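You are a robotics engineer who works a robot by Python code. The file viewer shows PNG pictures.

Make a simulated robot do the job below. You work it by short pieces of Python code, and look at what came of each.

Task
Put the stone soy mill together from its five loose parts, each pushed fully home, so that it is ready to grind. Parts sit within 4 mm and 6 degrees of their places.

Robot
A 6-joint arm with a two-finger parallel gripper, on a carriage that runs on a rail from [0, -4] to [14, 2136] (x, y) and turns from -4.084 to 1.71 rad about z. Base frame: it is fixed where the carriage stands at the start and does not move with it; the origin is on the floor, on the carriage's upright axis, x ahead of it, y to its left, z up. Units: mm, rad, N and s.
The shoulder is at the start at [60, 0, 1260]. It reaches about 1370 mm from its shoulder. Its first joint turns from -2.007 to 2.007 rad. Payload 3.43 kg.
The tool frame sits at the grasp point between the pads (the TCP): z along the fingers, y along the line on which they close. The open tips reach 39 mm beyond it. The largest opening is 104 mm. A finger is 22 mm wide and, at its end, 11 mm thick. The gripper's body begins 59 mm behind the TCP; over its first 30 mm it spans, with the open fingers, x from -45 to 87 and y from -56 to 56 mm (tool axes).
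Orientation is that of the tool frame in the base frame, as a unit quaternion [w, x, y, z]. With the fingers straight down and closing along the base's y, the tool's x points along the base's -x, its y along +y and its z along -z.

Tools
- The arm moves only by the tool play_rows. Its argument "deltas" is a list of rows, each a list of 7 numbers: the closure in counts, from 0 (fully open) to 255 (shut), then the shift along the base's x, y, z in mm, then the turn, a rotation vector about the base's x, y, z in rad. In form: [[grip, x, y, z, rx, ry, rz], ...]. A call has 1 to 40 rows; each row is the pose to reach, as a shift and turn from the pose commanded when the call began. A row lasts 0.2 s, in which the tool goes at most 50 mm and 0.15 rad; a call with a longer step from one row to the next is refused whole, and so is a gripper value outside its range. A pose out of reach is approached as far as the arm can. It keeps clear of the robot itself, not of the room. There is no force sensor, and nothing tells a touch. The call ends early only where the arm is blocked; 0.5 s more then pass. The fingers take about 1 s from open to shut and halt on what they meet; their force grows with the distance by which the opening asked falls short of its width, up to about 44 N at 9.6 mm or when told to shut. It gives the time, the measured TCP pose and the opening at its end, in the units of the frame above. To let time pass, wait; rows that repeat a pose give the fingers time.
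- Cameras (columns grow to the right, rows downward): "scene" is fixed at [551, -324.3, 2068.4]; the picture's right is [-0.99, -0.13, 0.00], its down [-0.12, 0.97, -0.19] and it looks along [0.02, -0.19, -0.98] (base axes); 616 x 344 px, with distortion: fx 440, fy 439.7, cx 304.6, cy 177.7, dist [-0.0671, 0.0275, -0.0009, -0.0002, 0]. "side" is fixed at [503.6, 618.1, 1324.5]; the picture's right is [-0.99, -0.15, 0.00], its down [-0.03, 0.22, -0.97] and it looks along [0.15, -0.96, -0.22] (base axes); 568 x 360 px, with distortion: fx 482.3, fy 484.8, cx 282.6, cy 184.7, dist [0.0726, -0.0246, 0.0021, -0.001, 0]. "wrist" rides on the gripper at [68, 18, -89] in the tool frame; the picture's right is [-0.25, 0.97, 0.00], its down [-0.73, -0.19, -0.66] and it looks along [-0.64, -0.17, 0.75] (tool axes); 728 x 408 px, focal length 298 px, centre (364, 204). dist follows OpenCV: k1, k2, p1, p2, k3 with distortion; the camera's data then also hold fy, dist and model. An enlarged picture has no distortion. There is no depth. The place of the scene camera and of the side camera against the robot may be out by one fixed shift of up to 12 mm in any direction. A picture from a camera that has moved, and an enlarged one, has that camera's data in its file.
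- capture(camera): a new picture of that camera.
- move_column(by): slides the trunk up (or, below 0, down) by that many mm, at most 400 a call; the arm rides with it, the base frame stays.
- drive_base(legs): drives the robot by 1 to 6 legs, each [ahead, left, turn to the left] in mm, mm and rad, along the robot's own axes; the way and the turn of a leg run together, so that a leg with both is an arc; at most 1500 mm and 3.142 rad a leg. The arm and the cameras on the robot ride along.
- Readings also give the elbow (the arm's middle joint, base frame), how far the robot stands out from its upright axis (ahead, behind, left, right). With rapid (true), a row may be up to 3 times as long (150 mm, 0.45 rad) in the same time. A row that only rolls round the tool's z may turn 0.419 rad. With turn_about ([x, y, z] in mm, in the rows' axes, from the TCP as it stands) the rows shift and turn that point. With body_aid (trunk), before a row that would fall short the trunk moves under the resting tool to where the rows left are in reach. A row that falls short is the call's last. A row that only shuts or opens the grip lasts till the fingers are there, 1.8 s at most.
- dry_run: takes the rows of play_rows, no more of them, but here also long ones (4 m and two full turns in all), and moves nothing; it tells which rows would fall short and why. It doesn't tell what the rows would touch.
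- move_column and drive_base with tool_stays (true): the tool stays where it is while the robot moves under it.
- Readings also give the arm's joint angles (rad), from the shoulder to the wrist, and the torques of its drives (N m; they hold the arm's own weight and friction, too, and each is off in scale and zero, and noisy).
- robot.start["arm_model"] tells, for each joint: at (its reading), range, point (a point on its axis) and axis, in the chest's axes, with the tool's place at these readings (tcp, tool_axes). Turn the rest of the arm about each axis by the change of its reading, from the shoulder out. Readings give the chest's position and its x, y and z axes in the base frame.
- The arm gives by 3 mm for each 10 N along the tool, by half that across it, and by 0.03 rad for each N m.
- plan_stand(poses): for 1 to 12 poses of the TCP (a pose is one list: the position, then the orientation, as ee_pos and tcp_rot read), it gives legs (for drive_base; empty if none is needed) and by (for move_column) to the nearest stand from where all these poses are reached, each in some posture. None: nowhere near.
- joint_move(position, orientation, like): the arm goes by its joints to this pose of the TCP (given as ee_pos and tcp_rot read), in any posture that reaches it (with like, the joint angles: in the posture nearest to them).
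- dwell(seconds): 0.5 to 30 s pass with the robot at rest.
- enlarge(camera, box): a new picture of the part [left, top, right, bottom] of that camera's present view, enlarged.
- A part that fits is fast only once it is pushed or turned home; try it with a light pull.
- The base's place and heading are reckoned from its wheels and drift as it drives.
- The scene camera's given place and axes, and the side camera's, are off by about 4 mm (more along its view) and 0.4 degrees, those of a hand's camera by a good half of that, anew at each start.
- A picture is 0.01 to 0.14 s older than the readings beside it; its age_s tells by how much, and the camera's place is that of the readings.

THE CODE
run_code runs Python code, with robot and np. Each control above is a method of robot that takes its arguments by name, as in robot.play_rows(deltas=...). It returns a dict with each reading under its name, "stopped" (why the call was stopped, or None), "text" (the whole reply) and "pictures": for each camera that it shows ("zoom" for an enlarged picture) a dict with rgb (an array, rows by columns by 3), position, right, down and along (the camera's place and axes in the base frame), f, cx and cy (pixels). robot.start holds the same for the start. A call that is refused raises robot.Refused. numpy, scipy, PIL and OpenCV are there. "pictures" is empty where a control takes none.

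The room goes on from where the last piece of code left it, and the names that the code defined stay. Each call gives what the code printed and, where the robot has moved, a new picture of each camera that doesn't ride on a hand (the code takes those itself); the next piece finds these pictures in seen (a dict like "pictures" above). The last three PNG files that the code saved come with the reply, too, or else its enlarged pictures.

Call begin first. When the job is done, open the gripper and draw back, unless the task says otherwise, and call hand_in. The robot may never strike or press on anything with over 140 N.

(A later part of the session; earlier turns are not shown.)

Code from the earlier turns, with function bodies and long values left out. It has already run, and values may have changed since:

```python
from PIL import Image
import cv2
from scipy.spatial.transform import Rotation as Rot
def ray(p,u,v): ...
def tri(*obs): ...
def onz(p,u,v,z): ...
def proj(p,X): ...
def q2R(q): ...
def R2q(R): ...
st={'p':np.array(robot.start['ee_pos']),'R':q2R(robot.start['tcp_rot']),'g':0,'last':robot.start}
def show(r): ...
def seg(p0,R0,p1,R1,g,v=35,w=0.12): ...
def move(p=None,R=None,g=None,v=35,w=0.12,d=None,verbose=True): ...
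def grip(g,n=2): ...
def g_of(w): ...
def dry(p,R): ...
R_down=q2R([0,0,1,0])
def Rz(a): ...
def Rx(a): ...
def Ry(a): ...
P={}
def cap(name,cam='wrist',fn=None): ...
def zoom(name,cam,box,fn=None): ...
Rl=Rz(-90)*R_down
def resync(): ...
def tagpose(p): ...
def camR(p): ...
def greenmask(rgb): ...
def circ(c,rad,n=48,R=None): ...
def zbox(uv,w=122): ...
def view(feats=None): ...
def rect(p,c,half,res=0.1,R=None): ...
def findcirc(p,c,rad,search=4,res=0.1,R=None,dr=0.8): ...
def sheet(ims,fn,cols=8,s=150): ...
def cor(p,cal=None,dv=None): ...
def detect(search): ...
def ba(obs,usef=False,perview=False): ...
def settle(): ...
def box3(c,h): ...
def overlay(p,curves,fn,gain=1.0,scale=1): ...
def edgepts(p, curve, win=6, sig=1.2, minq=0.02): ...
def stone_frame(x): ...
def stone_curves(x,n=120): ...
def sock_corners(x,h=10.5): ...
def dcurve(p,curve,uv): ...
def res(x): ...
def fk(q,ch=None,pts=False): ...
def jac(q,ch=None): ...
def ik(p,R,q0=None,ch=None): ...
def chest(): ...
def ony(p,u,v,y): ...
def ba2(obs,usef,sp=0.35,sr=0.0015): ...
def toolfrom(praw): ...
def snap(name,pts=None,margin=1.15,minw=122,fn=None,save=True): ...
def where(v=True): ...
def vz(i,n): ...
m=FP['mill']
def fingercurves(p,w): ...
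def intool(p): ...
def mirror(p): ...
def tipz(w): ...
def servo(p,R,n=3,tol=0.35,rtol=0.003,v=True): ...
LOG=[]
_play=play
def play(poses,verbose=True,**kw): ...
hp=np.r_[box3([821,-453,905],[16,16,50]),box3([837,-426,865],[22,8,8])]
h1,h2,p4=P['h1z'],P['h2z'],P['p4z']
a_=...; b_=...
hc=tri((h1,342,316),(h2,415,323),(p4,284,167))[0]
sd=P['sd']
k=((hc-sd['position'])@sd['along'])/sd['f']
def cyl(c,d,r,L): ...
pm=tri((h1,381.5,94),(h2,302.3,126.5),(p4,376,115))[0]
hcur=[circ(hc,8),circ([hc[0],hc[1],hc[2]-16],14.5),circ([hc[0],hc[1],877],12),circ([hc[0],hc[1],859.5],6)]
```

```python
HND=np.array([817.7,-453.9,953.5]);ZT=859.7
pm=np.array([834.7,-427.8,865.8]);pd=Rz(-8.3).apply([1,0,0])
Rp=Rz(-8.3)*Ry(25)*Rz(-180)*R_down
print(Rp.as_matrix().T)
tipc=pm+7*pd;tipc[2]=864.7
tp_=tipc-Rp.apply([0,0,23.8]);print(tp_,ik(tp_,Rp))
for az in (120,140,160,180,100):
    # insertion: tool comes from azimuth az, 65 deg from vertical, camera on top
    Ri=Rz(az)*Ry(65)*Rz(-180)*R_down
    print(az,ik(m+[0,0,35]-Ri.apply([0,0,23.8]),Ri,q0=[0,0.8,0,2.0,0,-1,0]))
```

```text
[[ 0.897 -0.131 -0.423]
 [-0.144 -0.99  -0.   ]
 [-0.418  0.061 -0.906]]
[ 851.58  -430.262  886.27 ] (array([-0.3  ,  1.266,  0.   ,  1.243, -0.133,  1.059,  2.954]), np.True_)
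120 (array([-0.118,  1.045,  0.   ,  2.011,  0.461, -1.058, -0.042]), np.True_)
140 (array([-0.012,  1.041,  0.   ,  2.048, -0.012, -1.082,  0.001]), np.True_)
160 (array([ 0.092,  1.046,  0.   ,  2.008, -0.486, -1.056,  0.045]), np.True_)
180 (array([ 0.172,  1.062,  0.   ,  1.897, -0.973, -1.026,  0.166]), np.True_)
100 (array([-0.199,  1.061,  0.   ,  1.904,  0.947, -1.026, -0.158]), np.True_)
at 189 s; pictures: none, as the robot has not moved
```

```python
zt=Rp.apply([0,0,1])
move([900,-436,1030],Rz(-175)*R_down,g=g_of(22),verbose=False)
move(tp_-zt*110,Rp,verbose=True)
move(tp_-zt*28,Rp,v=20)
servo(tp_-zt*28,Rp,n=1)
p=snap('p5',np.r_[st['p']+st['R'].apply(box3([0,0,20],[12,25,10])),box3(pm,[22,8,6])],save=False,minw=200)
overlay(p,cyl(pm,pd,6,36),'a.png',1.2)
zoom('sd','side',[150,190,270,290],'b.png');
```

```text
t 191.9 pos [896.2, -436.4, 985.4] err [-1.381  0.573 -0.564] rerr [ 0.     0.006 -0.005] w 22.6 stop None
   q [-0.312, 1.208, 0.0, 1.122, -0.119, 1.244, 2.943] tau [2.82, -75.64, -1.7, -10.05, 0.54, 0.71, 0.41]
t 193.6 pos [862.1, -433.0, 910.7] err [-1.189 -1.029 -0.947] rerr [ 0.     0.008 -0.005] w 22.6 stop None
   q [-0.302, 1.25, 0.0, 1.211, -0.131, 1.112, 2.953] tau [2.98, -76.9, -1.87, -9.1, 0.68, 0.92, 0.3]
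servo 0 [ 1.784  1.317 -0.224] [ 0.104 -6.475  3.75 ]
servo 1 [-0.294 -2.09   0.117] [ 0.338 -5.089  3.944]
at 195 s; pictures: scene, side, a.png, b.png
```

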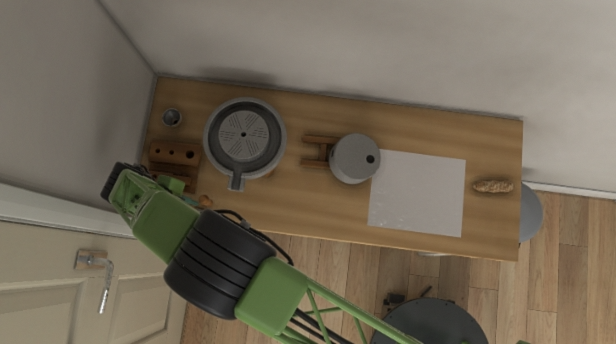

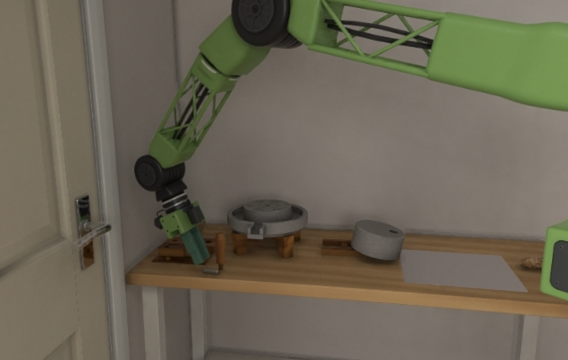

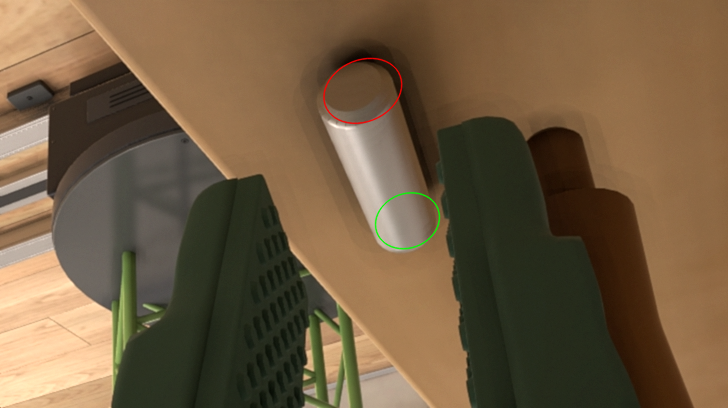

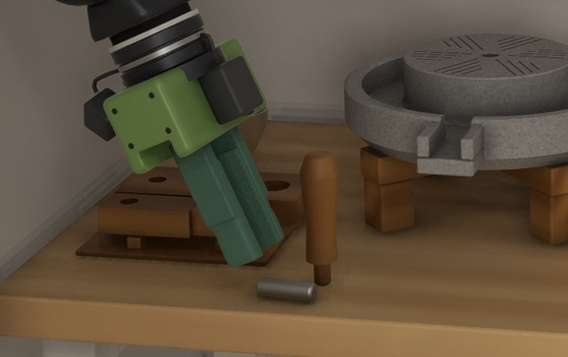

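```python
move(tp_-zt*8+[0.7,0.3,0],Rp,v=8,verbose=False)
move(tp_+[0.7,0.3,0],Rp,v=4);settle();where()
ims=[]
def pinshot(n):
    p=snap(n,st['p']+st['R'].apply(box3([0,0,26],[20,14,10])),save=False,minw=150);I=p['rgb'].copy();cv2.putText(I,f"{n} w={st['last']['width']}",(5,25),0,0.8,(255,255,255),2);ims.append(I);return p
pinshot('g0')
grip(g_of(14),2);grip(g_of(7),3);settle();pinshot('g1')
move(d=[2,0,8],v=4);settle();pinshot('g2')
st['last']=robot.dwell(seconds=5);pinshot('g3')
Image.fromarray(np.vstack([np.hstack(ims[:2]),np.hstack(ims[2:4])])).save('a.png')
zoom('sd','side',[170,225,240,285],'b.png');
```

```text
t 197.7 pos [851.2, -429.8, 887.0] err [-1.08   0.162  0.73 ] rerr [ 0.     0.006 -0.005] w 21.8 stop None
   q [-0.3, 1.267, 0.0, 1.236, -0.134, 1.07, 2.957] tau [1.95, -73.69, -1.82, -8.48, 0.59, 0.59, 0.35]
tool [ 851.557 -429.444  887.163] err [-0.723  0.518  0.893] rerr(mrad) [ 0.265  6.262 -1.925]
t 199.0 pos [851.6, -430.8, 884.8] err [-0.68  -0.838 -1.47 ] rerr [ 0.002  0.006 -0.005] w 13.9 stop None
   q [-0.3, 1.269, 0.0, 1.234, -0.134, 1.07, 2.957] tau [2.93, -75.74, -1.86, -8.4, 0.46, 0.83, 0.36]
t 200.0 pos [851.6, -430.8, 884.7] err [-0.68  -0.838 -1.57 ] rerr [ 0.002  0.006 -0.003] w 11.7 stop None
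   q [-0.3, 1.269, 0.0, 1.236, -0.134, 1.07, 2.957] tau [2.69, -76.46, -0.96, -8.4, 0.57, 0.85, 0.35]
t 201.6 pos [854.4, -430.4, 893.6] err [ 0.12  -0.438 -0.67 ] rerr [ 0.002  0.006 -0.005] w 11.7 stop None
   q [-0.3, 1.26, 0.0, 1.234, -0.133, 1.079, 2.957] tau [2.13, -76.52, -1.32, -8.06, 0.67, 0.92, 0.44]
at 207 s; pictures: scene, side, a.png, b.png
```

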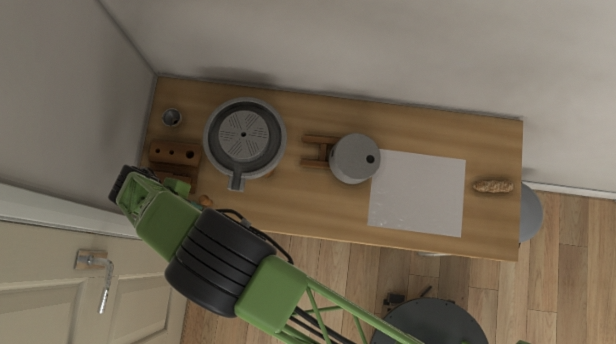

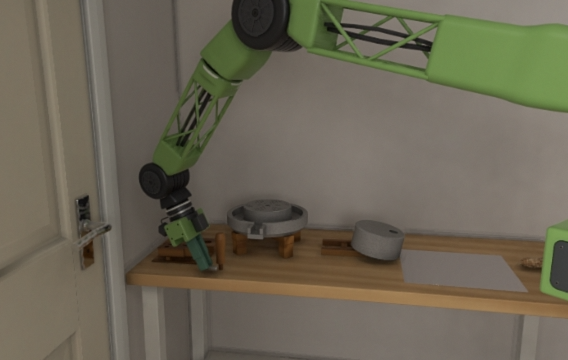

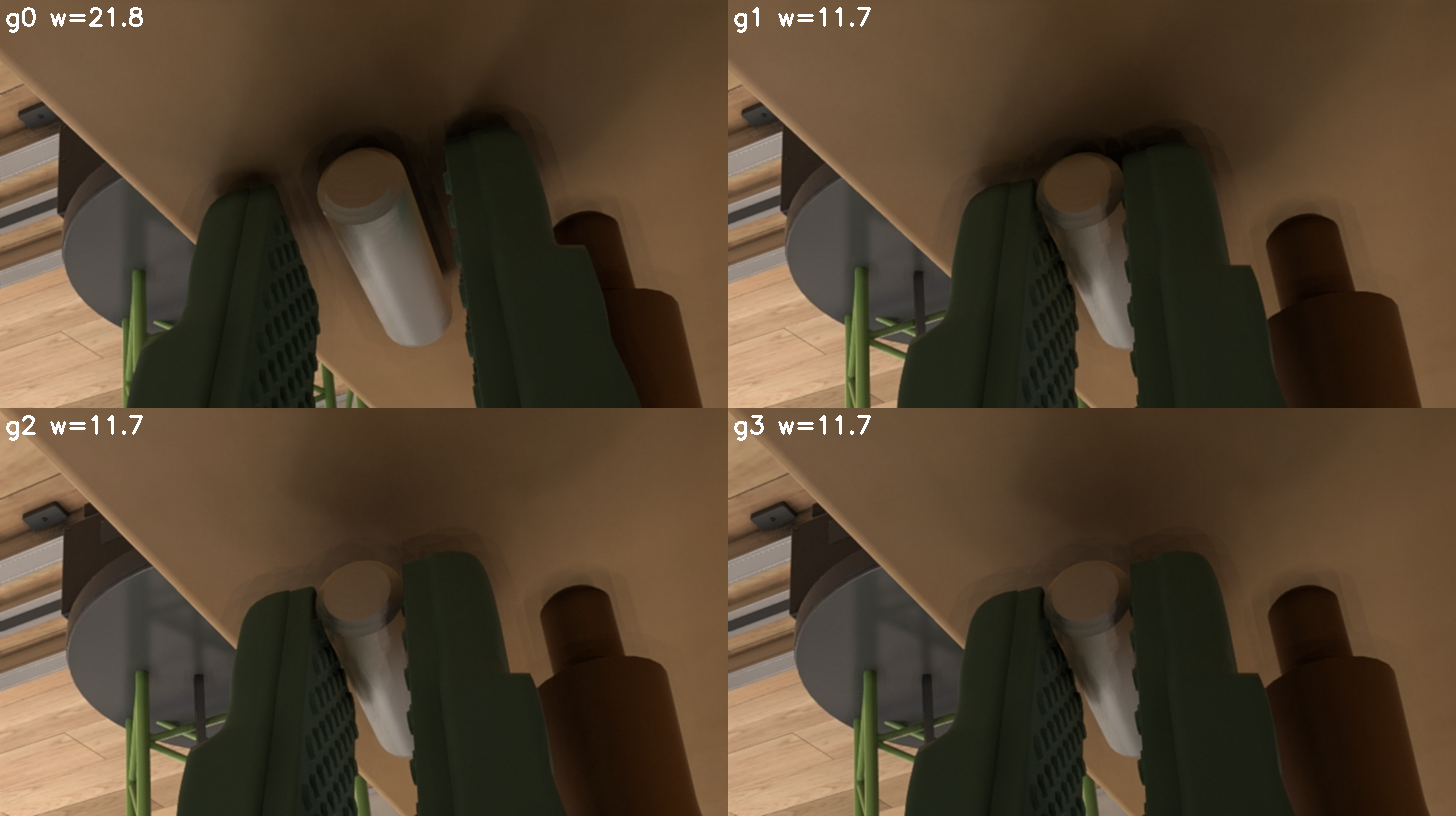

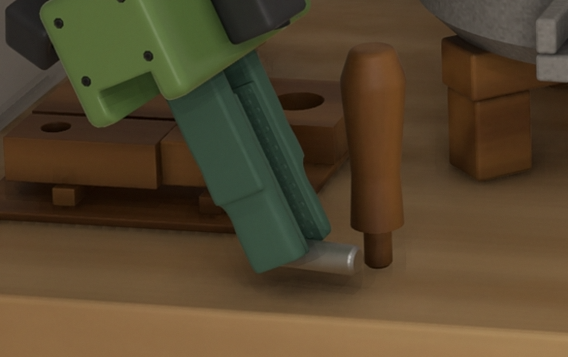

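```python
ims=[]
def chk(n,w0=8.5):
    settle();pinshot(n);assert st['last']['width']>w0,'lost'
move(d=[10,0,10],v=8,verbose=False);chk('k0')
move(d=[0,0,25],v=10,verbose=False);move(d=[0,-25,25],v=10,verbose=False);chk('k1')
move(d=[-5,-60,60],v=12,verbose=False);chk('k2')
move([850,-560,1060],v=12,verbose=False);move([m[0]+15,m[1],1060],v=15,verbose=False);chk('k3')
Image.fromarray(np.vstack([np.hstack(ims[:2]),np.hstack(ims[2:4])])).save('a.png')
zoom('sd','side',[220,150,320,230],'b.png');print(st['last']['joint angles'])
for az in (-8,10,30,50,70):
    Ri=Rz(az)*Ry(65)*Rz(-180)*R_down
    print(az,ik(m+[0,0,35]-Ri.apply([0,0,23.8]),Ri))
```

```text
[-0.073, 1.087, 0.0, 1.251, -0.223, 1.204, 2.763]
-8 (array([-0.122,  1.398,  0.   ,  0.773, -0.464,  2.017,  2.722]), False)
10 (array([-0.174,  1.326,  0.   ,  0.97 , -0.664,  1.801,  2.608]), np.True_)
30 (array([-0.221,  1.246,  0.   ,  1.203, -0.887,  1.546,  2.564]), np.True_)
50 (array([-0.25 ,  1.174,  0.   ,  1.433, -1.155,  1.308,  2.601]), np.True_)
70 (array([-0.254,  1.116,  0.   ,  1.646, -1.508,  1.124,  2.721]), np.True_)
at 219 s; pictures: scene, side, a.png, b.png
```

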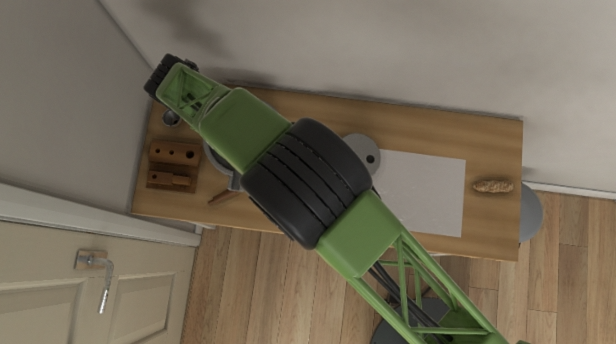

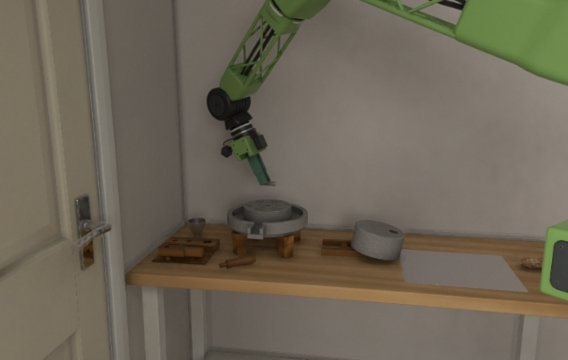

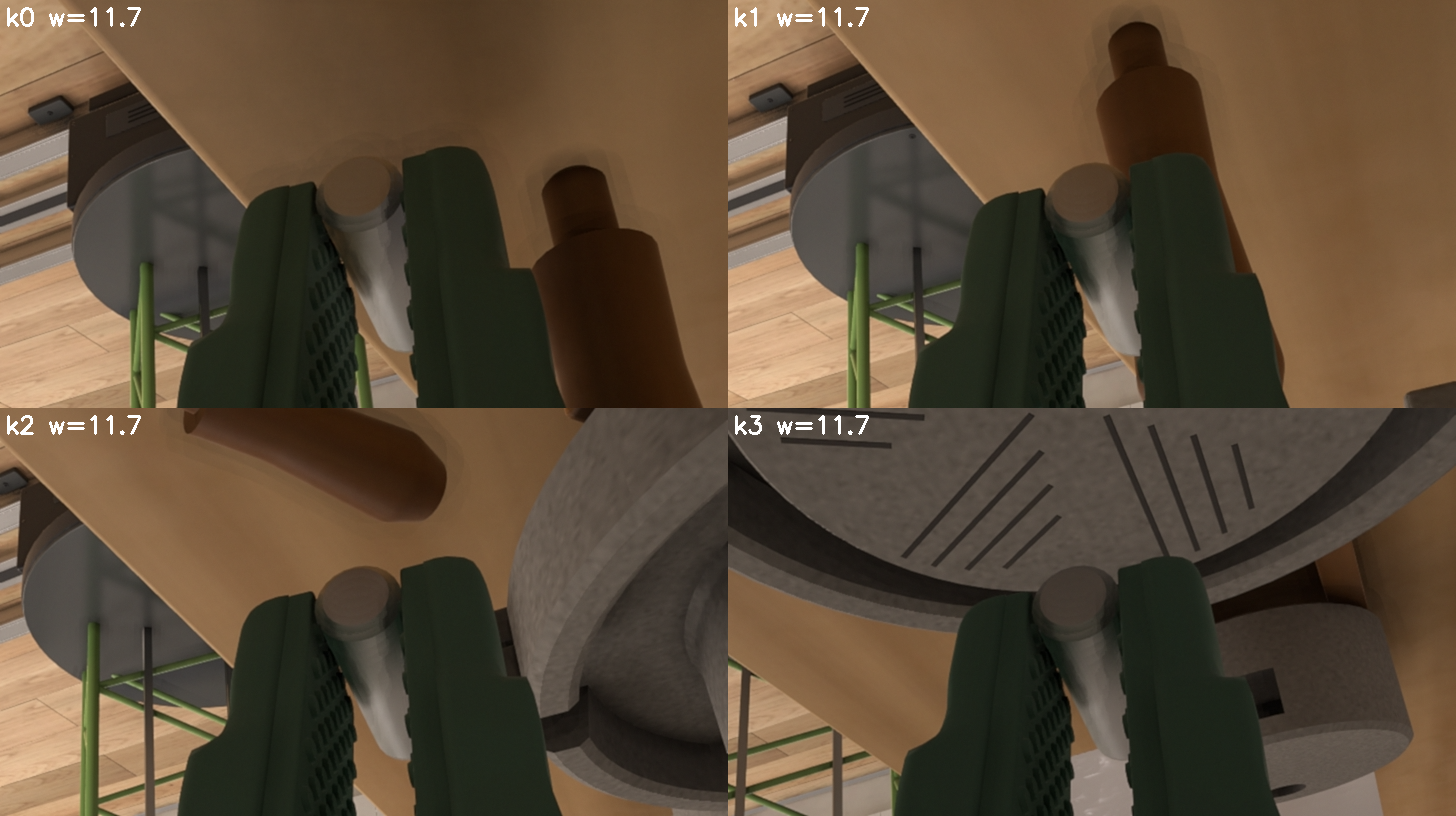

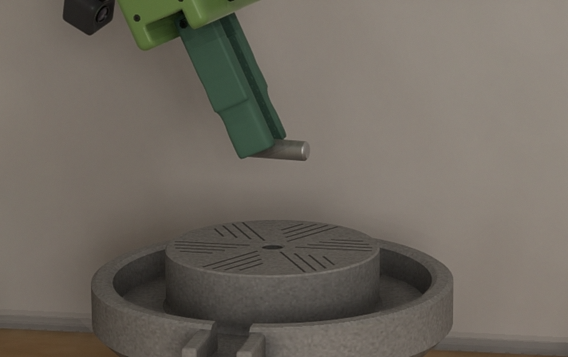

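```python
u_t=np.array([-np.cos(np.radians(25)),0,np.sin(np.radians(25))]);pc_t=np.array([-7.46,0,24.4])
Ri=Rz(45)*Ry(65)*Rz(-180)*R_down
print(Ri.apply(u_t))
end_t=pc_t+20*u_t
goal=m+[0,0,25]-Ri.apply(end_t)
move(goal+[0,0,25],Ri,v=15,w=0.07);move(goal,Ri,v=10);settle();tp,tR=where()
p=snap('i0',np.r_[tp+tR.apply(box3([-8,0,24],[20,14,10])),circ(m,9)],save=False,minw=150)
overlay(p,cyl(p['tp']+p['tR'].apply(pc_t),p['tR'].apply(u_t),6,35)+cyl(p['tp']+p['tR'].apply(pc_t),p['tR'].apply(u_t),4.5,40)+[circ(m,6.4)],'a.png',1.4)
zoom('sd','side',[235,170,295,220],'b.png');zoom('sc','scene',[195,150,285,230],'c.png');
```

```text
[-0.542 -0.542  0.643]
t 223.7 pos [761.1, -599.2, 1017.4] err [-1.669  1.225 -0.152] rerr [-0.01   0.005  0.001] w 11.7 stop None
   q [-0.265, 1.203, 0.0, 1.356, -1.072, 1.386, 2.587] tau [2.71, -73.73, -1.67, -8.18, 0.04, 1.25, 0.32]
t 225.0 pos [762.2, -599.1, 997.7] err [-0.569  1.325  5.148] rerr [-0.011  0.003  0.002] w 11.7 stop None
   q [-0.265, 1.23, 0.0, 1.34, -1.075, 1.379, 2.599] tau [0.87, -59.62, -0.99, -4.21, 1.77, -1.48, 0.39]
tool [ 760.463 -599.51   998.259] err [-2.306  0.915  5.707] rerr(mrad) [-12.248   3.891   0.289]
at 225 s; pictures: scene, side, a.png, b.png, c.png
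```

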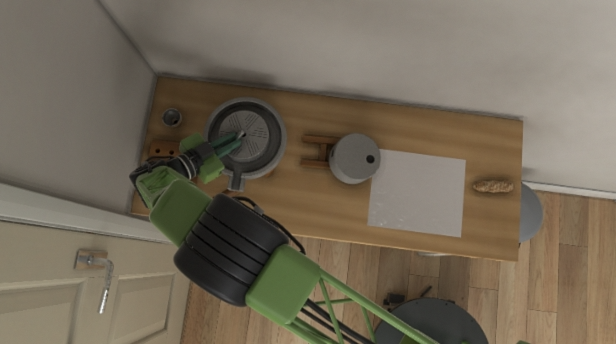

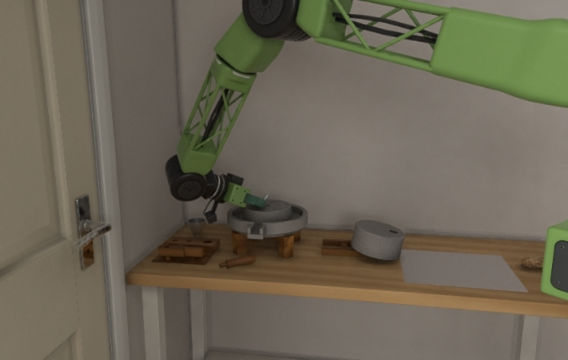

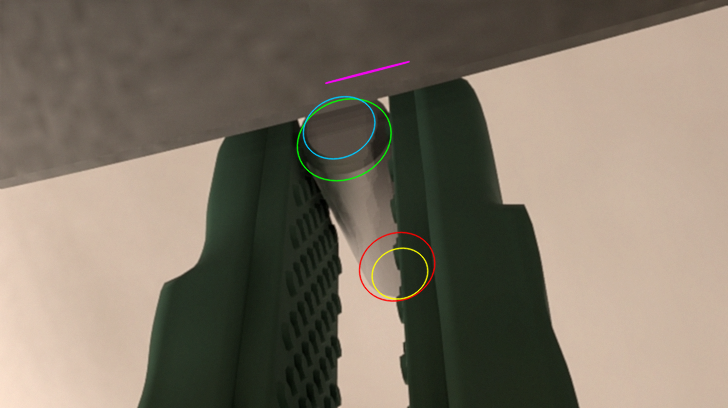

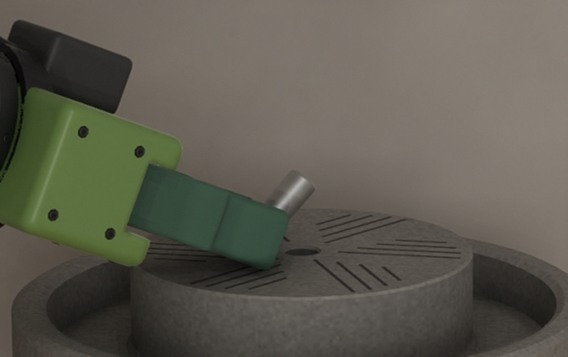

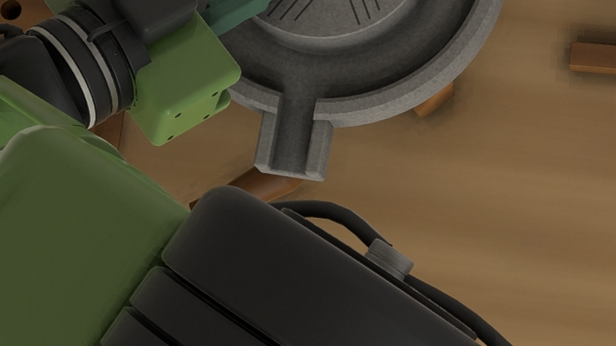

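```python
move(d=[0,0,90],v=15)
Ri=Rz(45)*Ry(65)*R_down
assert np.allclose(Ri.apply(u_t),[0,0,-1],atol=1e-3)
R0=st['R'];rows=[(st['g'],st['p'],R0*Rz(-a)) for a in np.arange(6,181,6)]
assert (rows[-1][2]*Ri.inv()).magnitude()<1e-3
play(rows)
goal=m+[0,0,25]-Ri.apply(end_t);print(goal,ik(goal,Ri))
move(goal+[0,0,15],Ri,v=15);settle();tp,tR=where()
p=snap('i0',np.r_[tp+tR.apply(box3([-8,0,24],[20,14,10])),circ(m,9)],save=False,minw=150)
overlay(p,cyl(p['tp']+p['tR'].apply(pc_t),p['tR'].apply(u_t),6,35)+cyl(p['tp']+p['tR'].apply(pc_t),p['tR'].apply(u_t),4.5,40)+[circ(m,6.4)],'a.png',1.4)
zoom('sd','side',[235,160,305,220],'b.png');
```

```text
t 227.3 pos [761.9, -600.4, 1083.9] err [-0.869  0.025  1.348] rerr [-0.003 -0.003 -0.002] w 11.7 stop None
   q [-0.264, 1.124, 0.0, 1.381, -1.059, 1.403, 2.539] tau [3.07, -71.18, -1.73, -7.88, -0.19, 1.43, 0.36]
t 233.7 pos [761.5, -600.9, 1083.4] err [-1.269 -0.475  0.848] rerr [0.001 0.    0.   ] w 11.7 stop None
   q [-0.264, 1.124, 0.0, 1.382, -1.056, 1.4, -0.609] tau [2.11, -72.58, -1.8, -8.29, -0.1, 1.43, 0.68]
[ 747.476 -615.717 1038.93 ] (array([-0.241,  1.171,  0.   ,  1.383, -1.082,  1.368, -0.571]), np.True_)
t 234.9 pos [746.3, -615.0, 1055.5] err [-1.176  0.717  1.57 ] rerr [ 0.001 -0.001 -0.002] w 11.7 stop None
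   q [-0.241, 1.15, 0.0, 1.393, -1.079, 1.372, -0.579] tau [4.01, -72.62, -0.77, -7.95, -0.16, 1.22, 0.32]
tool [ 748.284 -614.692 1052.912] err [ 0.808  1.025 -1.018] rerr(mrad) [ 1.773 -3.524  0.494]
at 235 s; pictures: scene, side, a.png, b.png
```

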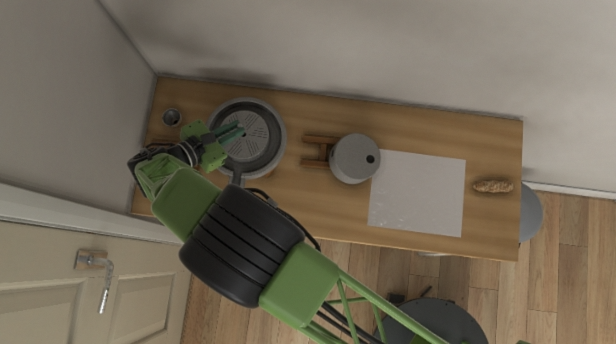

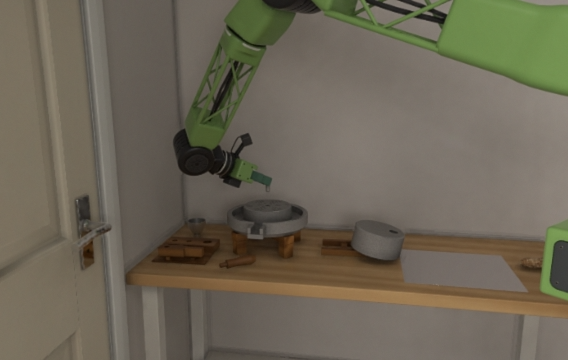

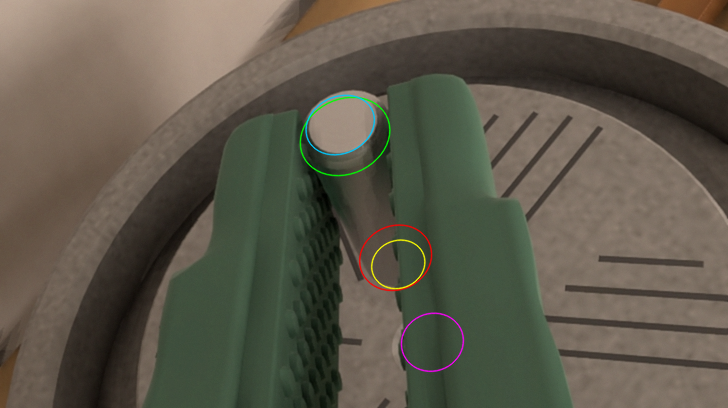

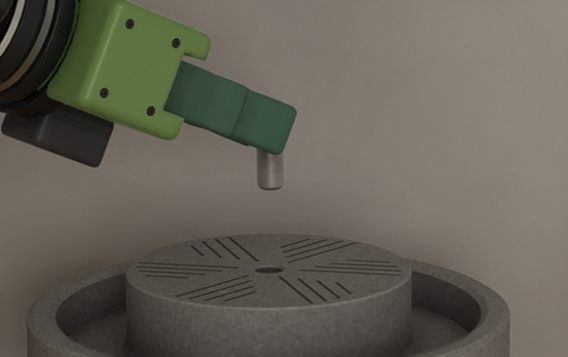

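```python
top=m+[0,0,1.0]
goal=top+[0,0,4]-Ri.apply(end_t)
move(goal,Ri,v=10);settle();tp,tR=where();print('end',tp+tR.apply(end_t),'ee',np.array(st['last']['ee_pos'])+tR.apply(end_t),'hole',top)
p=snap('i1',np.r_[tp+tR.apply(box3([-8,0,24],[20,14,10])),circ(m,9)],save=False,minw=122)
overlay(p,cyl(p['tp']+p['tR'].apply(pc_t),p['tR'].apply(u_t),6,35)+[circ(top,7.4)],'a.png',1.4)
zoom('sd','side',[247,190,287,215],'b.png');zoom('sc','scene',[223,122,263,145],'c.png');
```

```text
t 237.0 pos [747.1, -615.9, 1018.1] err [-0.376 -0.183 -0.83 ] rerr [ 0.001 -0.001 -0.002] w 11.7 stop None
   q [-0.241, 1.192, 0.0, 1.377, -1.084, 1.358, -0.555] tau [2.11, -73.41, -1.66, -7.47, -0.13, 1.42, 0.43]
tool [ 745.926 -615.624 1017.242] err [-1.55   0.094 -1.688] rerr(mrad) [ 1.473 -2.914  0.554]
end [ 732.634 -628.984  980.11 ] ee [ 733.708 -629.26   981.268] hole [ 734.069 -629.125  977.857]
at 238 s; pictures: scene, side, a.png, b.png, c.png
```

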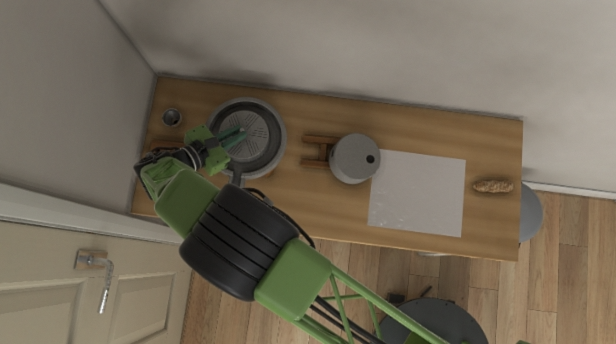

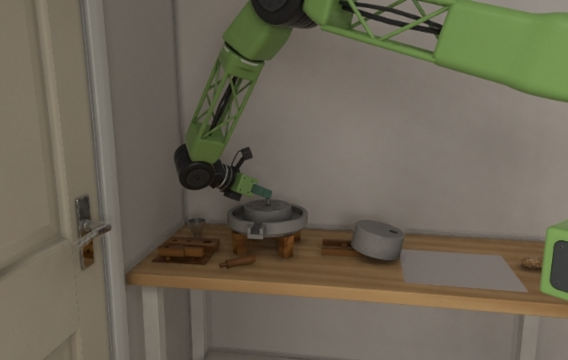

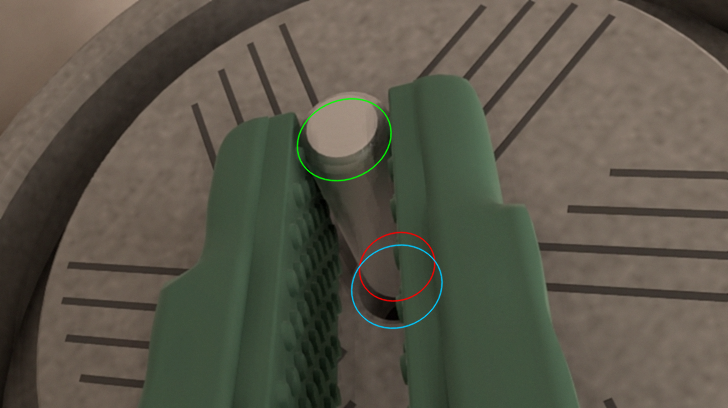

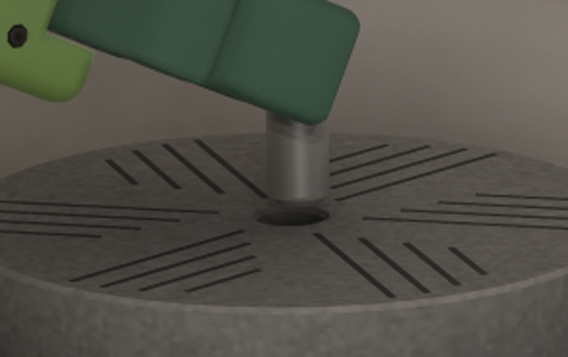

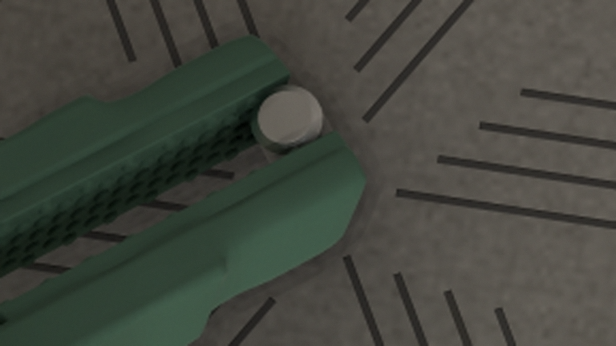

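```python
move(d=[0.8,0,0],verbose=False)
for dz in (4,4,4,3):
    move(d=[0,0,-dz],v=2)
settle();where()
zoom('sd','side',[247,190,287,215],'b.png');
```

```text
t 238.8 pos [748.4, -615.8, 1013.2] err [ 0.124 -0.083 -1.73 ] rerr [ 0.001 -0.001 -0.002] w 11.7 stop None
   q [-0.241, 1.197, 0.0, 1.374, -1.084, 1.358, -0.553] tau [2.65, -74.14, -1.5, -9.17, -0.04, 1.47, 0.29]
t 239.6 pos [747.3, -616.6, 1012.0] err [-0.976 -0.883  1.07 ] rerr [-0.001 -0.002 -0.001] w 11.7 stop None
   q [-0.241, 1.204, 0.0, 1.37, -1.086, 1.358, -0.552] tau [2.77, -74.26, -1.08, -7.75, 0.17, 1.37, 0.27]
t 240.4 pos [748.2, -616.1, 1007.3] err [-0.076 -0.383  0.37 ] rerr [-0.001 -0.004  0.002] w 11.7 stop None
   q [-0.243, 1.208, 0.0, 1.37, -1.087, 1.356, -0.546] tau [1.46, -73.67, -1.66, -6.31, 0.26, 1.62, 0.37]
t 241.1 pos [747.5, -616.4, 1003.7] err [-0.776 -0.683 -0.23 ] rerr [ 0.    -0.002  0.   ] w 11.7 stop None
   q [-0.241, 1.213, 0.0, 1.365, -1.086, 1.354, -0.546] tau [2.25, -74.38, -1.63, -8.31, 0.03, 1.44, 0.34]
tool [ 747.265 -615.015 1002.427] err [-1.011  0.702 -1.503] rerr(mrad) [-0.538 -3.5    0.168]
at 242 s; pictures: scene, side, b.png
```

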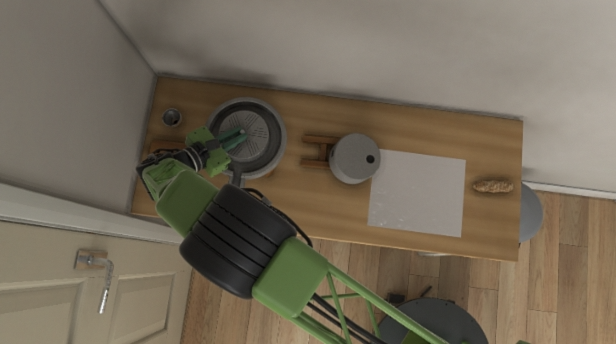

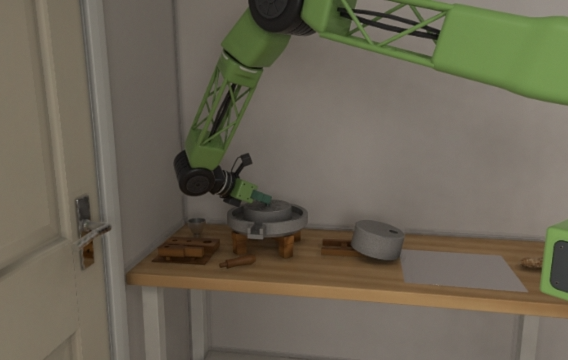

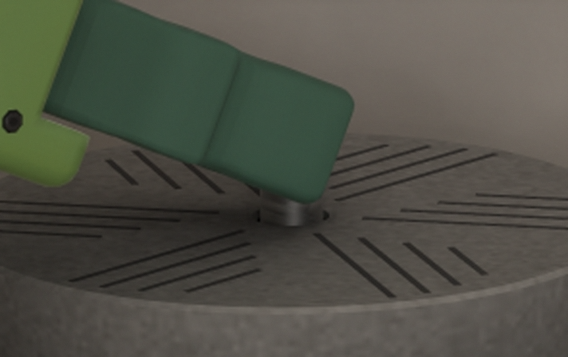

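```python
move(d=[0,0,-3],v=2)
grip(g_of(26),3)
move(d=[8,8,12],v=8,verbose=False);move(d=[0,0,70],v=20,verbose=False)
zoom('sd','side',[247,185,287,215],'b.png');
Rq=Rz(45)*R_down
move([m[0],m[1],1075],Rq,verbose=False);grip(g_of(40),2);settle()
def pintop(name):
    p=snap(name,box3(top+[0,0,14],[10,10,16]),save=False,minw=122);return p
p=pintop('j0');overlay(p,[circ(top,7.4),circ(top+[0,0,20],4.5),circ(top+[0,0,25],4.5)],'a.png',1.3)
```

```text
t 242.1 pos [747.9, -616.2, 1001.2] err [-0.376 -0.483  0.27 ] rerr [ 0.    -0.002  0.   ] w 11.7 stop None
   q [-0.241, 1.215, 0.0, 1.365, -1.086, 1.354, -0.546] tau [2.39, -74.85, -1.84, -8.15, -0.12, 1.5, 0.33]
t 243.1 pos [747.8, -616.2, 1001.4] err [-0.476 -0.483  0.47 ] rerr [ 0.    -0.002  0.   ] w 25.9 stop None
   q [-0.241, 1.215, 0.0, 1.365, -1.086, 1.354, -0.546] tau [1.99, -73.29, -0.85, -7.61, 0.03, 1.33, 0.36]
t 249.4 pos [734.7, -628.7, 1074.7] err [ 0.631  0.425 -0.3  ] rerr [ 0. -0.  0.] w 39.7 stop None
   q [-0.016, 0.948, 0.0, 1.534, 0.003, 0.66, -1.494] tau [2.55, -67.81, -1.5, -9.27, 0.63, 0.25, 0.31]
at 250 s; pictures: scene, side, b.png, a.png
```

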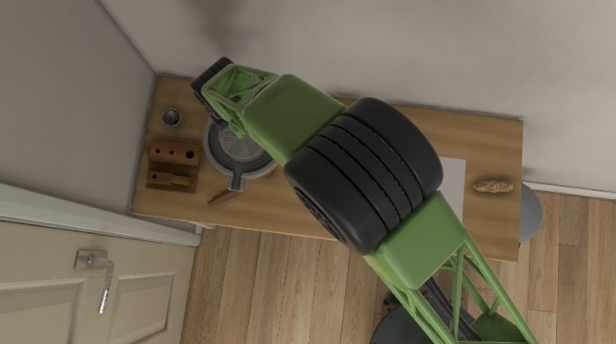

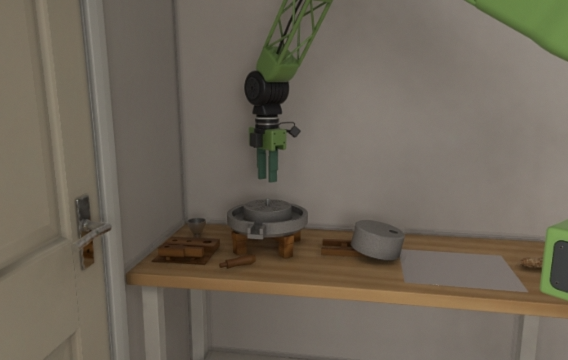

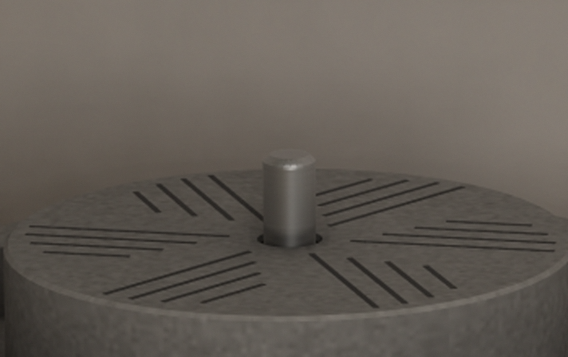

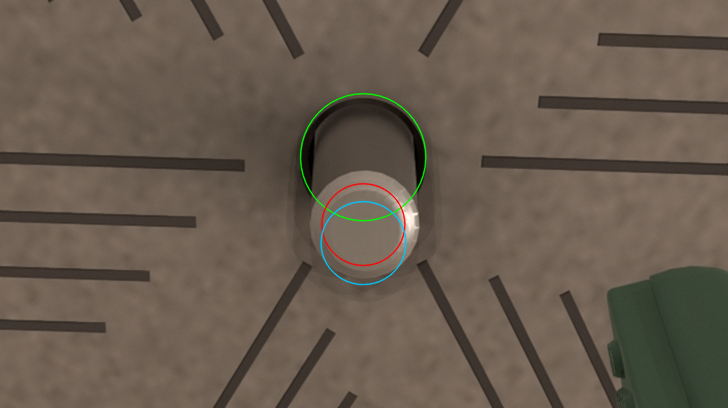

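```python
sd0=P['sd']
grip(255,2)
move([m[0],m[1],1026],Rq,v=15)
for dz in (3,3,3,3,3,2):
    move(d=[0,0,-dz],v=2)
settle();where()
move([m[0],m[1],1075],Rq,v=15,verbose=False);grip(g_of(40),2);settle()
p=pintop('j1');overlay(p,[circ(top,7.4),circ(top+[0,0,20],4.5),circ(top+[0,0,25],4.5)],'a.png',1.3)
zoom('sd','side',[247,185,287,215],'b.png');
```

```text
t 250.9 pos [734.6, -628.7, 1074.7] err [ 0.531  0.425 -0.3  ] rerr [0.002 0.001 0.   ] w 0.0 stop None
   q [-0.016, 0.948, 0.0, 1.534, 0.003, 0.66, -1.494] tau [2.26, -67.15, -1.37, -8.9, 0.61, 0.23, 0.44]
t 252.4 pos [733.8, -629.0, 1025.3] err [-0.269  0.125 -0.7  ] rerr [0.002 0.001 0.   ] w 0.0 stop None
   q [-0.014, 1.002, 0.0, 1.534, 0.003, 0.606, -1.494] tau [2.93, -69.96, -1.21, -8.74, 0.62, 0.3, 0.29]
t 253.3 pos [734.4, -629.3, 1021.5] err [ 0.331 -0.175 -1.5  ] rerr [0.002 0.001 0.   ] w 0.0 stop None
   q [-0.014, 1.007, 0.0, 1.532, 0.003, 0.602, -1.494] tau [1.73, -70.93, -1.33, -7.76, 0.75, 0.25, 0.31]
t 253.9 pos [733.0, -628.4, 1020.4] err [-1.069  0.725  0.4  ] rerr [-0.  0.  0.] w 0.0 stop None
   q [-0.014, 1.009, 0.0, 1.534, 0.003, 0.599, -1.494] tau [2.27, -69.28, -1.6, -7.79, 0.66, 0.14, 0.38]
t 254.6 pos [734.5, -629.4, 1018.4] err [ 0.431 -0.275  1.4  ] rerr [-0.  0.  0.] w 0.0 stop None
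   q [-0.014, 1.011, 0.0, 1.534, 0.003, 0.597, -1.494] tau [2.66, -63.83, -0.99, -7.12, 0.5, 0.18, 0.35]
t 255.2 pos [734.2, -629.4, 1018.4] err [ 0.131 -0.275  4.4  ] rerr [-0.    -0.004 -0.004] w 0.0 stop None
   q [-0.014, 1.011, 0.0, 1.536, 0.003, 0.593, -1.496] tau [3.38, -60.74, -1.03, -5.3, 0.56, 0.62, 0.28]
t 255.7 pos [734.5, -629.4, 1018.3] err [ 0.431 -0.275  7.3  ] rerr [-0.    -0.004 -0.004] w 0.0 stop None
   q [-0.014, 1.012, 0.0, 1.534, 0.002, 0.592, -1.492] tau [3.01, -55.1, -0.95, -3.38, 0.66, 0.08, 0.33]
t 256.1 pos [734.4, -629.2, 1018.3] err [ 0.331 -0.075  9.3  ] rerr [-0.004 -0.006 -0.001] w 0.0 stop None
   q [-0.014, 1.012, 0.0, 1.536, 0.002, 0.59, -1.492] tau [0.76, -50.25, -1.69, -2.47, 0.93, 0.19, 0.4]
tool [ 734.962 -627.055 1018.314] err [0.893 2.07  9.314] rerr(mrad) [-3.025 -2.756 -1.398]
t 259.3 pos [735.0, -627.8, 1074.5] err [ 0.931  1.325 -0.5  ] rerr [ 0.002  0.001 -0.001] w 39.9 stop None
   q [-0.014, 0.948, 0.0, 1.534, 0.003, 0.661, -1.494] tau [2.0, -67.37, -1.3, -9.43, 0.83, 0.26, 0.35]
at 260 s; pictures: scene, side, a.png, b.png
```

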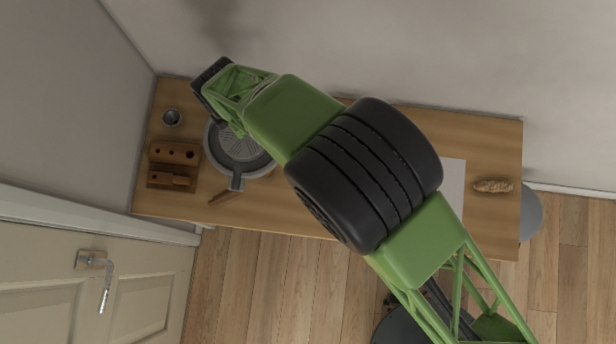

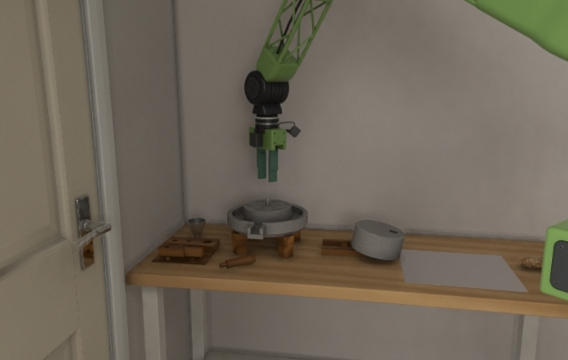

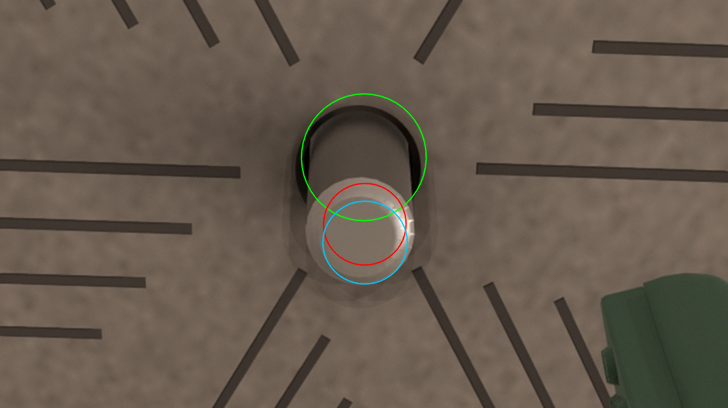

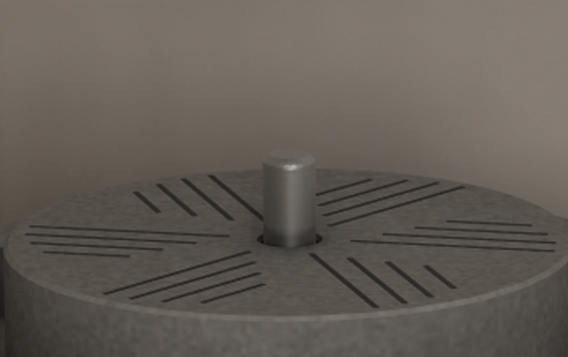

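```python
grip(g_of(24),2)
move([m[0],m[1],1007.5],Rq,v=15,verbose=False)
grip(g_of(14),2);grip(g_of(8.5),3);settle()
zoom('sa','side',[247,185,287,215],'a.png')
move(d=[0,0,2],v=2);move(d=[0,0,2],v=2);settle();show(st['last'])
zoom('sb','side',[247,185,287,215],'b.png')
grip(g_of(24),3);move(d=[0,0,0.01],verbose=False)
move([m[0],m[1],1060],Rq,v=15,verbose=False)
zoom('sd','side',[247,185,287,215],'c.png');
```

```text
t 260.6 pos [735.0, -627.8, 1074.5] err [ 0.931  1.325 -0.5  ] rerr [ 0.002  0.001 -0.001] w 24.0 stop None
   q [-0.014, 0.948, 0.0, 1.534, 0.003, 0.661, -1.494] tau [2.01, -67.52, -0.86, -9.65, 0.63, 0.19, 0.41]
t 263.2 pos [733.5, -627.7, 1008.5] err [-0.569  1.425  1.   ] rerr [ 0.001 -0.002 -0.001] w 14.1 stop None
   q [-0.014, 1.023, 0.0, 1.534, 0.003, 0.585, -1.494] tau [2.39, -68.66, -1.47, -8.17, 0.69, 0.3, 0.27]
t 264.2 pos [734.6, -629.7, 1007.7] err [ 0.531 -0.575  0.2  ] rerr [-0.001 -0.003 -0.001] w 11.4 stop None
   q [-0.014, 1.023, 0.0, 1.534, 0.003, 0.581, -1.494] tau [2.52, -69.87, -1.24, -6.34, 0.52, 0.92, 0.34]
t 265.3 pos [734.2, -628.3, 1009.2] err [ 0.131  0.825 -0.3  ] rerr [-0.001 -0.003 -0.001] w 11.4 stop None
   q [-0.014, 1.019, 0.0, 1.536, 0.003, 0.581, -1.494] tau [2.4, -69.25, -1.72, -5.65, 0.76, 1.29, 0.29]
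t 265.7 pos [732.8, -629.4, 1010.8] err [-1.269 -0.275 -0.7  ] rerr [ 0.002 -0.004 -0.001] w 11.4 stop None
   q [-0.014, 1.018, 0.0, 1.534, 0.005, 0.586, -1.496] tau [4.3, -70.04, -1.63, -7.84, 0.53, 0.61, 0.37]
t 266.2 pos [732.8, -629.5, 1011.2] err [-1.269 -0.375 -0.3  ] rerr [ 0.002 -0.004 -0.001] w 11.4 stop None
   q [-0.014, 1.018, 0.0, 1.534, 0.007, 0.586, -1.497] tau [5.25, -69.83, -1.22, -7.6, 0.39, 0.85, 0.38]
t 267.2 pos [732.2, -628.5, 1012.1] err [-1.869  0.625  0.6  ] rerr [ 0.002 -0.004 -0.001] w 24.1 stop None
   q [-0.012, 1.018, 0.0, 1.536, 0.007, 0.586, -1.499] tau [2.18, -69.36, -1.45, -9.24, 0.61, 0.24, 0.48]
at 269 s; pictures: scene, side, a.png, b.png, c.png
```

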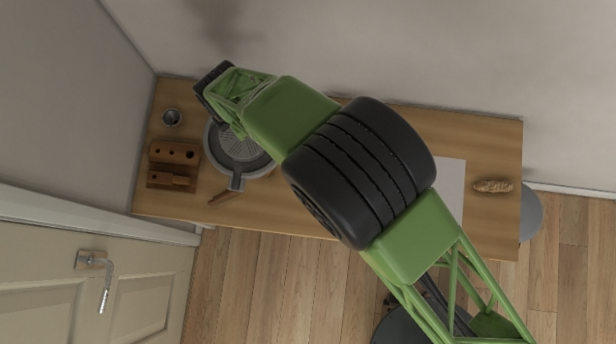

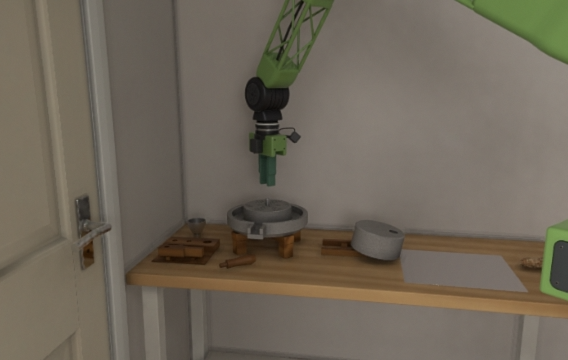

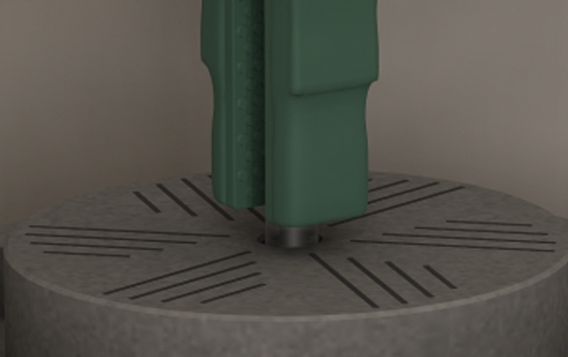

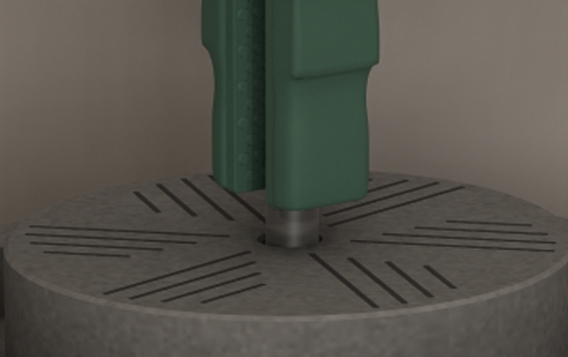

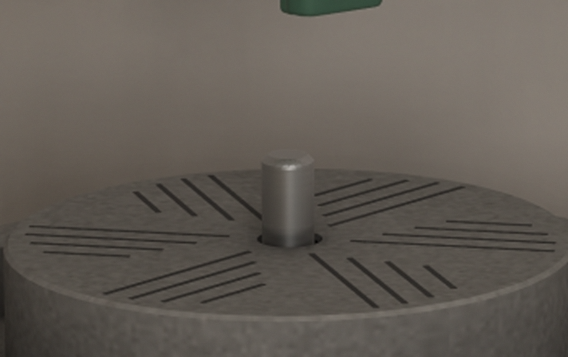

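```python
grip(255,2)
move([m[0],m[1],1024],Rq,v=15,verbose=False)
for dz in (8,6,5,4):
    move(d=[0,0,-dz],v=2)
move([m[0],m[1],1075],Rq,v=10,verbose=False);grip(0,2)
zoom('sd','side',[247,185,287,215],'a.png')
move([790,-470,1060],R_down,verbose=False)
move([790,-450,1040],Rl,verbose=False);settle();snap('h3',box3([775,-475,872],[55,35,14]),fn='b.png')
move([540,-590,1040],Rl,verbose=False);settle();snap('r1',box3([520,-620,880],[75,45,30]),fn='c.png');
```

```text
t 270.1 pos [733.8, -628.8, 1059.8] err [-0.269  0.325 -0.2  ] rerr [ 0.002 -0.004 -0.001] w 0.0 stop None
   q [-0.014, 0.963, 0.0, 1.536, 0.007, 0.639, -1.497] tau [2.55, -68.04, -1.81, -9.1, 0.71, 0.33, 0.21]
t 272.9 pos [734.2, -629.1, 1018.2] err [0.131 0.025 2.2  ] rerr [-0.    -0.004 -0.003] w 0.0 stop None
   q [-0.014, 1.011, 0.0, 1.536, 0.007, 0.592, -1.497] tau [3.5, -62.94, -1.1, -6.05, 0.58, 0.64, 0.35]
t 274.1 pos [734.4, -629.1, 1018.1] err [0.331 0.025 8.1  ] rerr [-0.003 -0.008 -0.003] w 0.0 stop None
   q [-0.014, 1.012, 0.0, 1.534, 0.005, 0.588, -1.496] tau [1.15, -53.57, -1.66, -3.58, 0.8, 0.21, 0.44]
t 275.4 pos [734.2, -628.9, 1018.0] err [ 0.131  0.225 13.   ] rerr [-0.006 -0.011 -0.001] w 0.0 stop None
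   q [-0.014, 1.012, 0.0, 1.536, 0.005, 0.585, -1.496] tau [1.91, -44.77, -1.94, -1.06, 0.76, 0.43, 0.3]
t 275.9 pos [734.3, -629.0, 1018.0] err [ 0.231  0.125 17.   ] rerr [-0.007 -0.014 -0.001] w 0.0 stop None
   q [-0.014, 1.012, 0.0, 1.536, 0.003, 0.583, -1.494] tau [-0.12, -34.44, -1.23, 2.23, 0.82, 0.19, 0.33]
t 279.6 pos [734.5, -628.1, 1075.0] err [0.431 1.025 0.   ] rerr [ 0.002 -0.004 -0.001] w 103.9 stop None
   q [-0.014, 0.948, 0.0, 1.536, 0.007, 0.656, -1.497] tau [1.53, -67.19, -2.59, -9.36, 0.52, 0.24, 0.34]
at 289 s; pictures: scene, side, a.png, b.png, c.png
```

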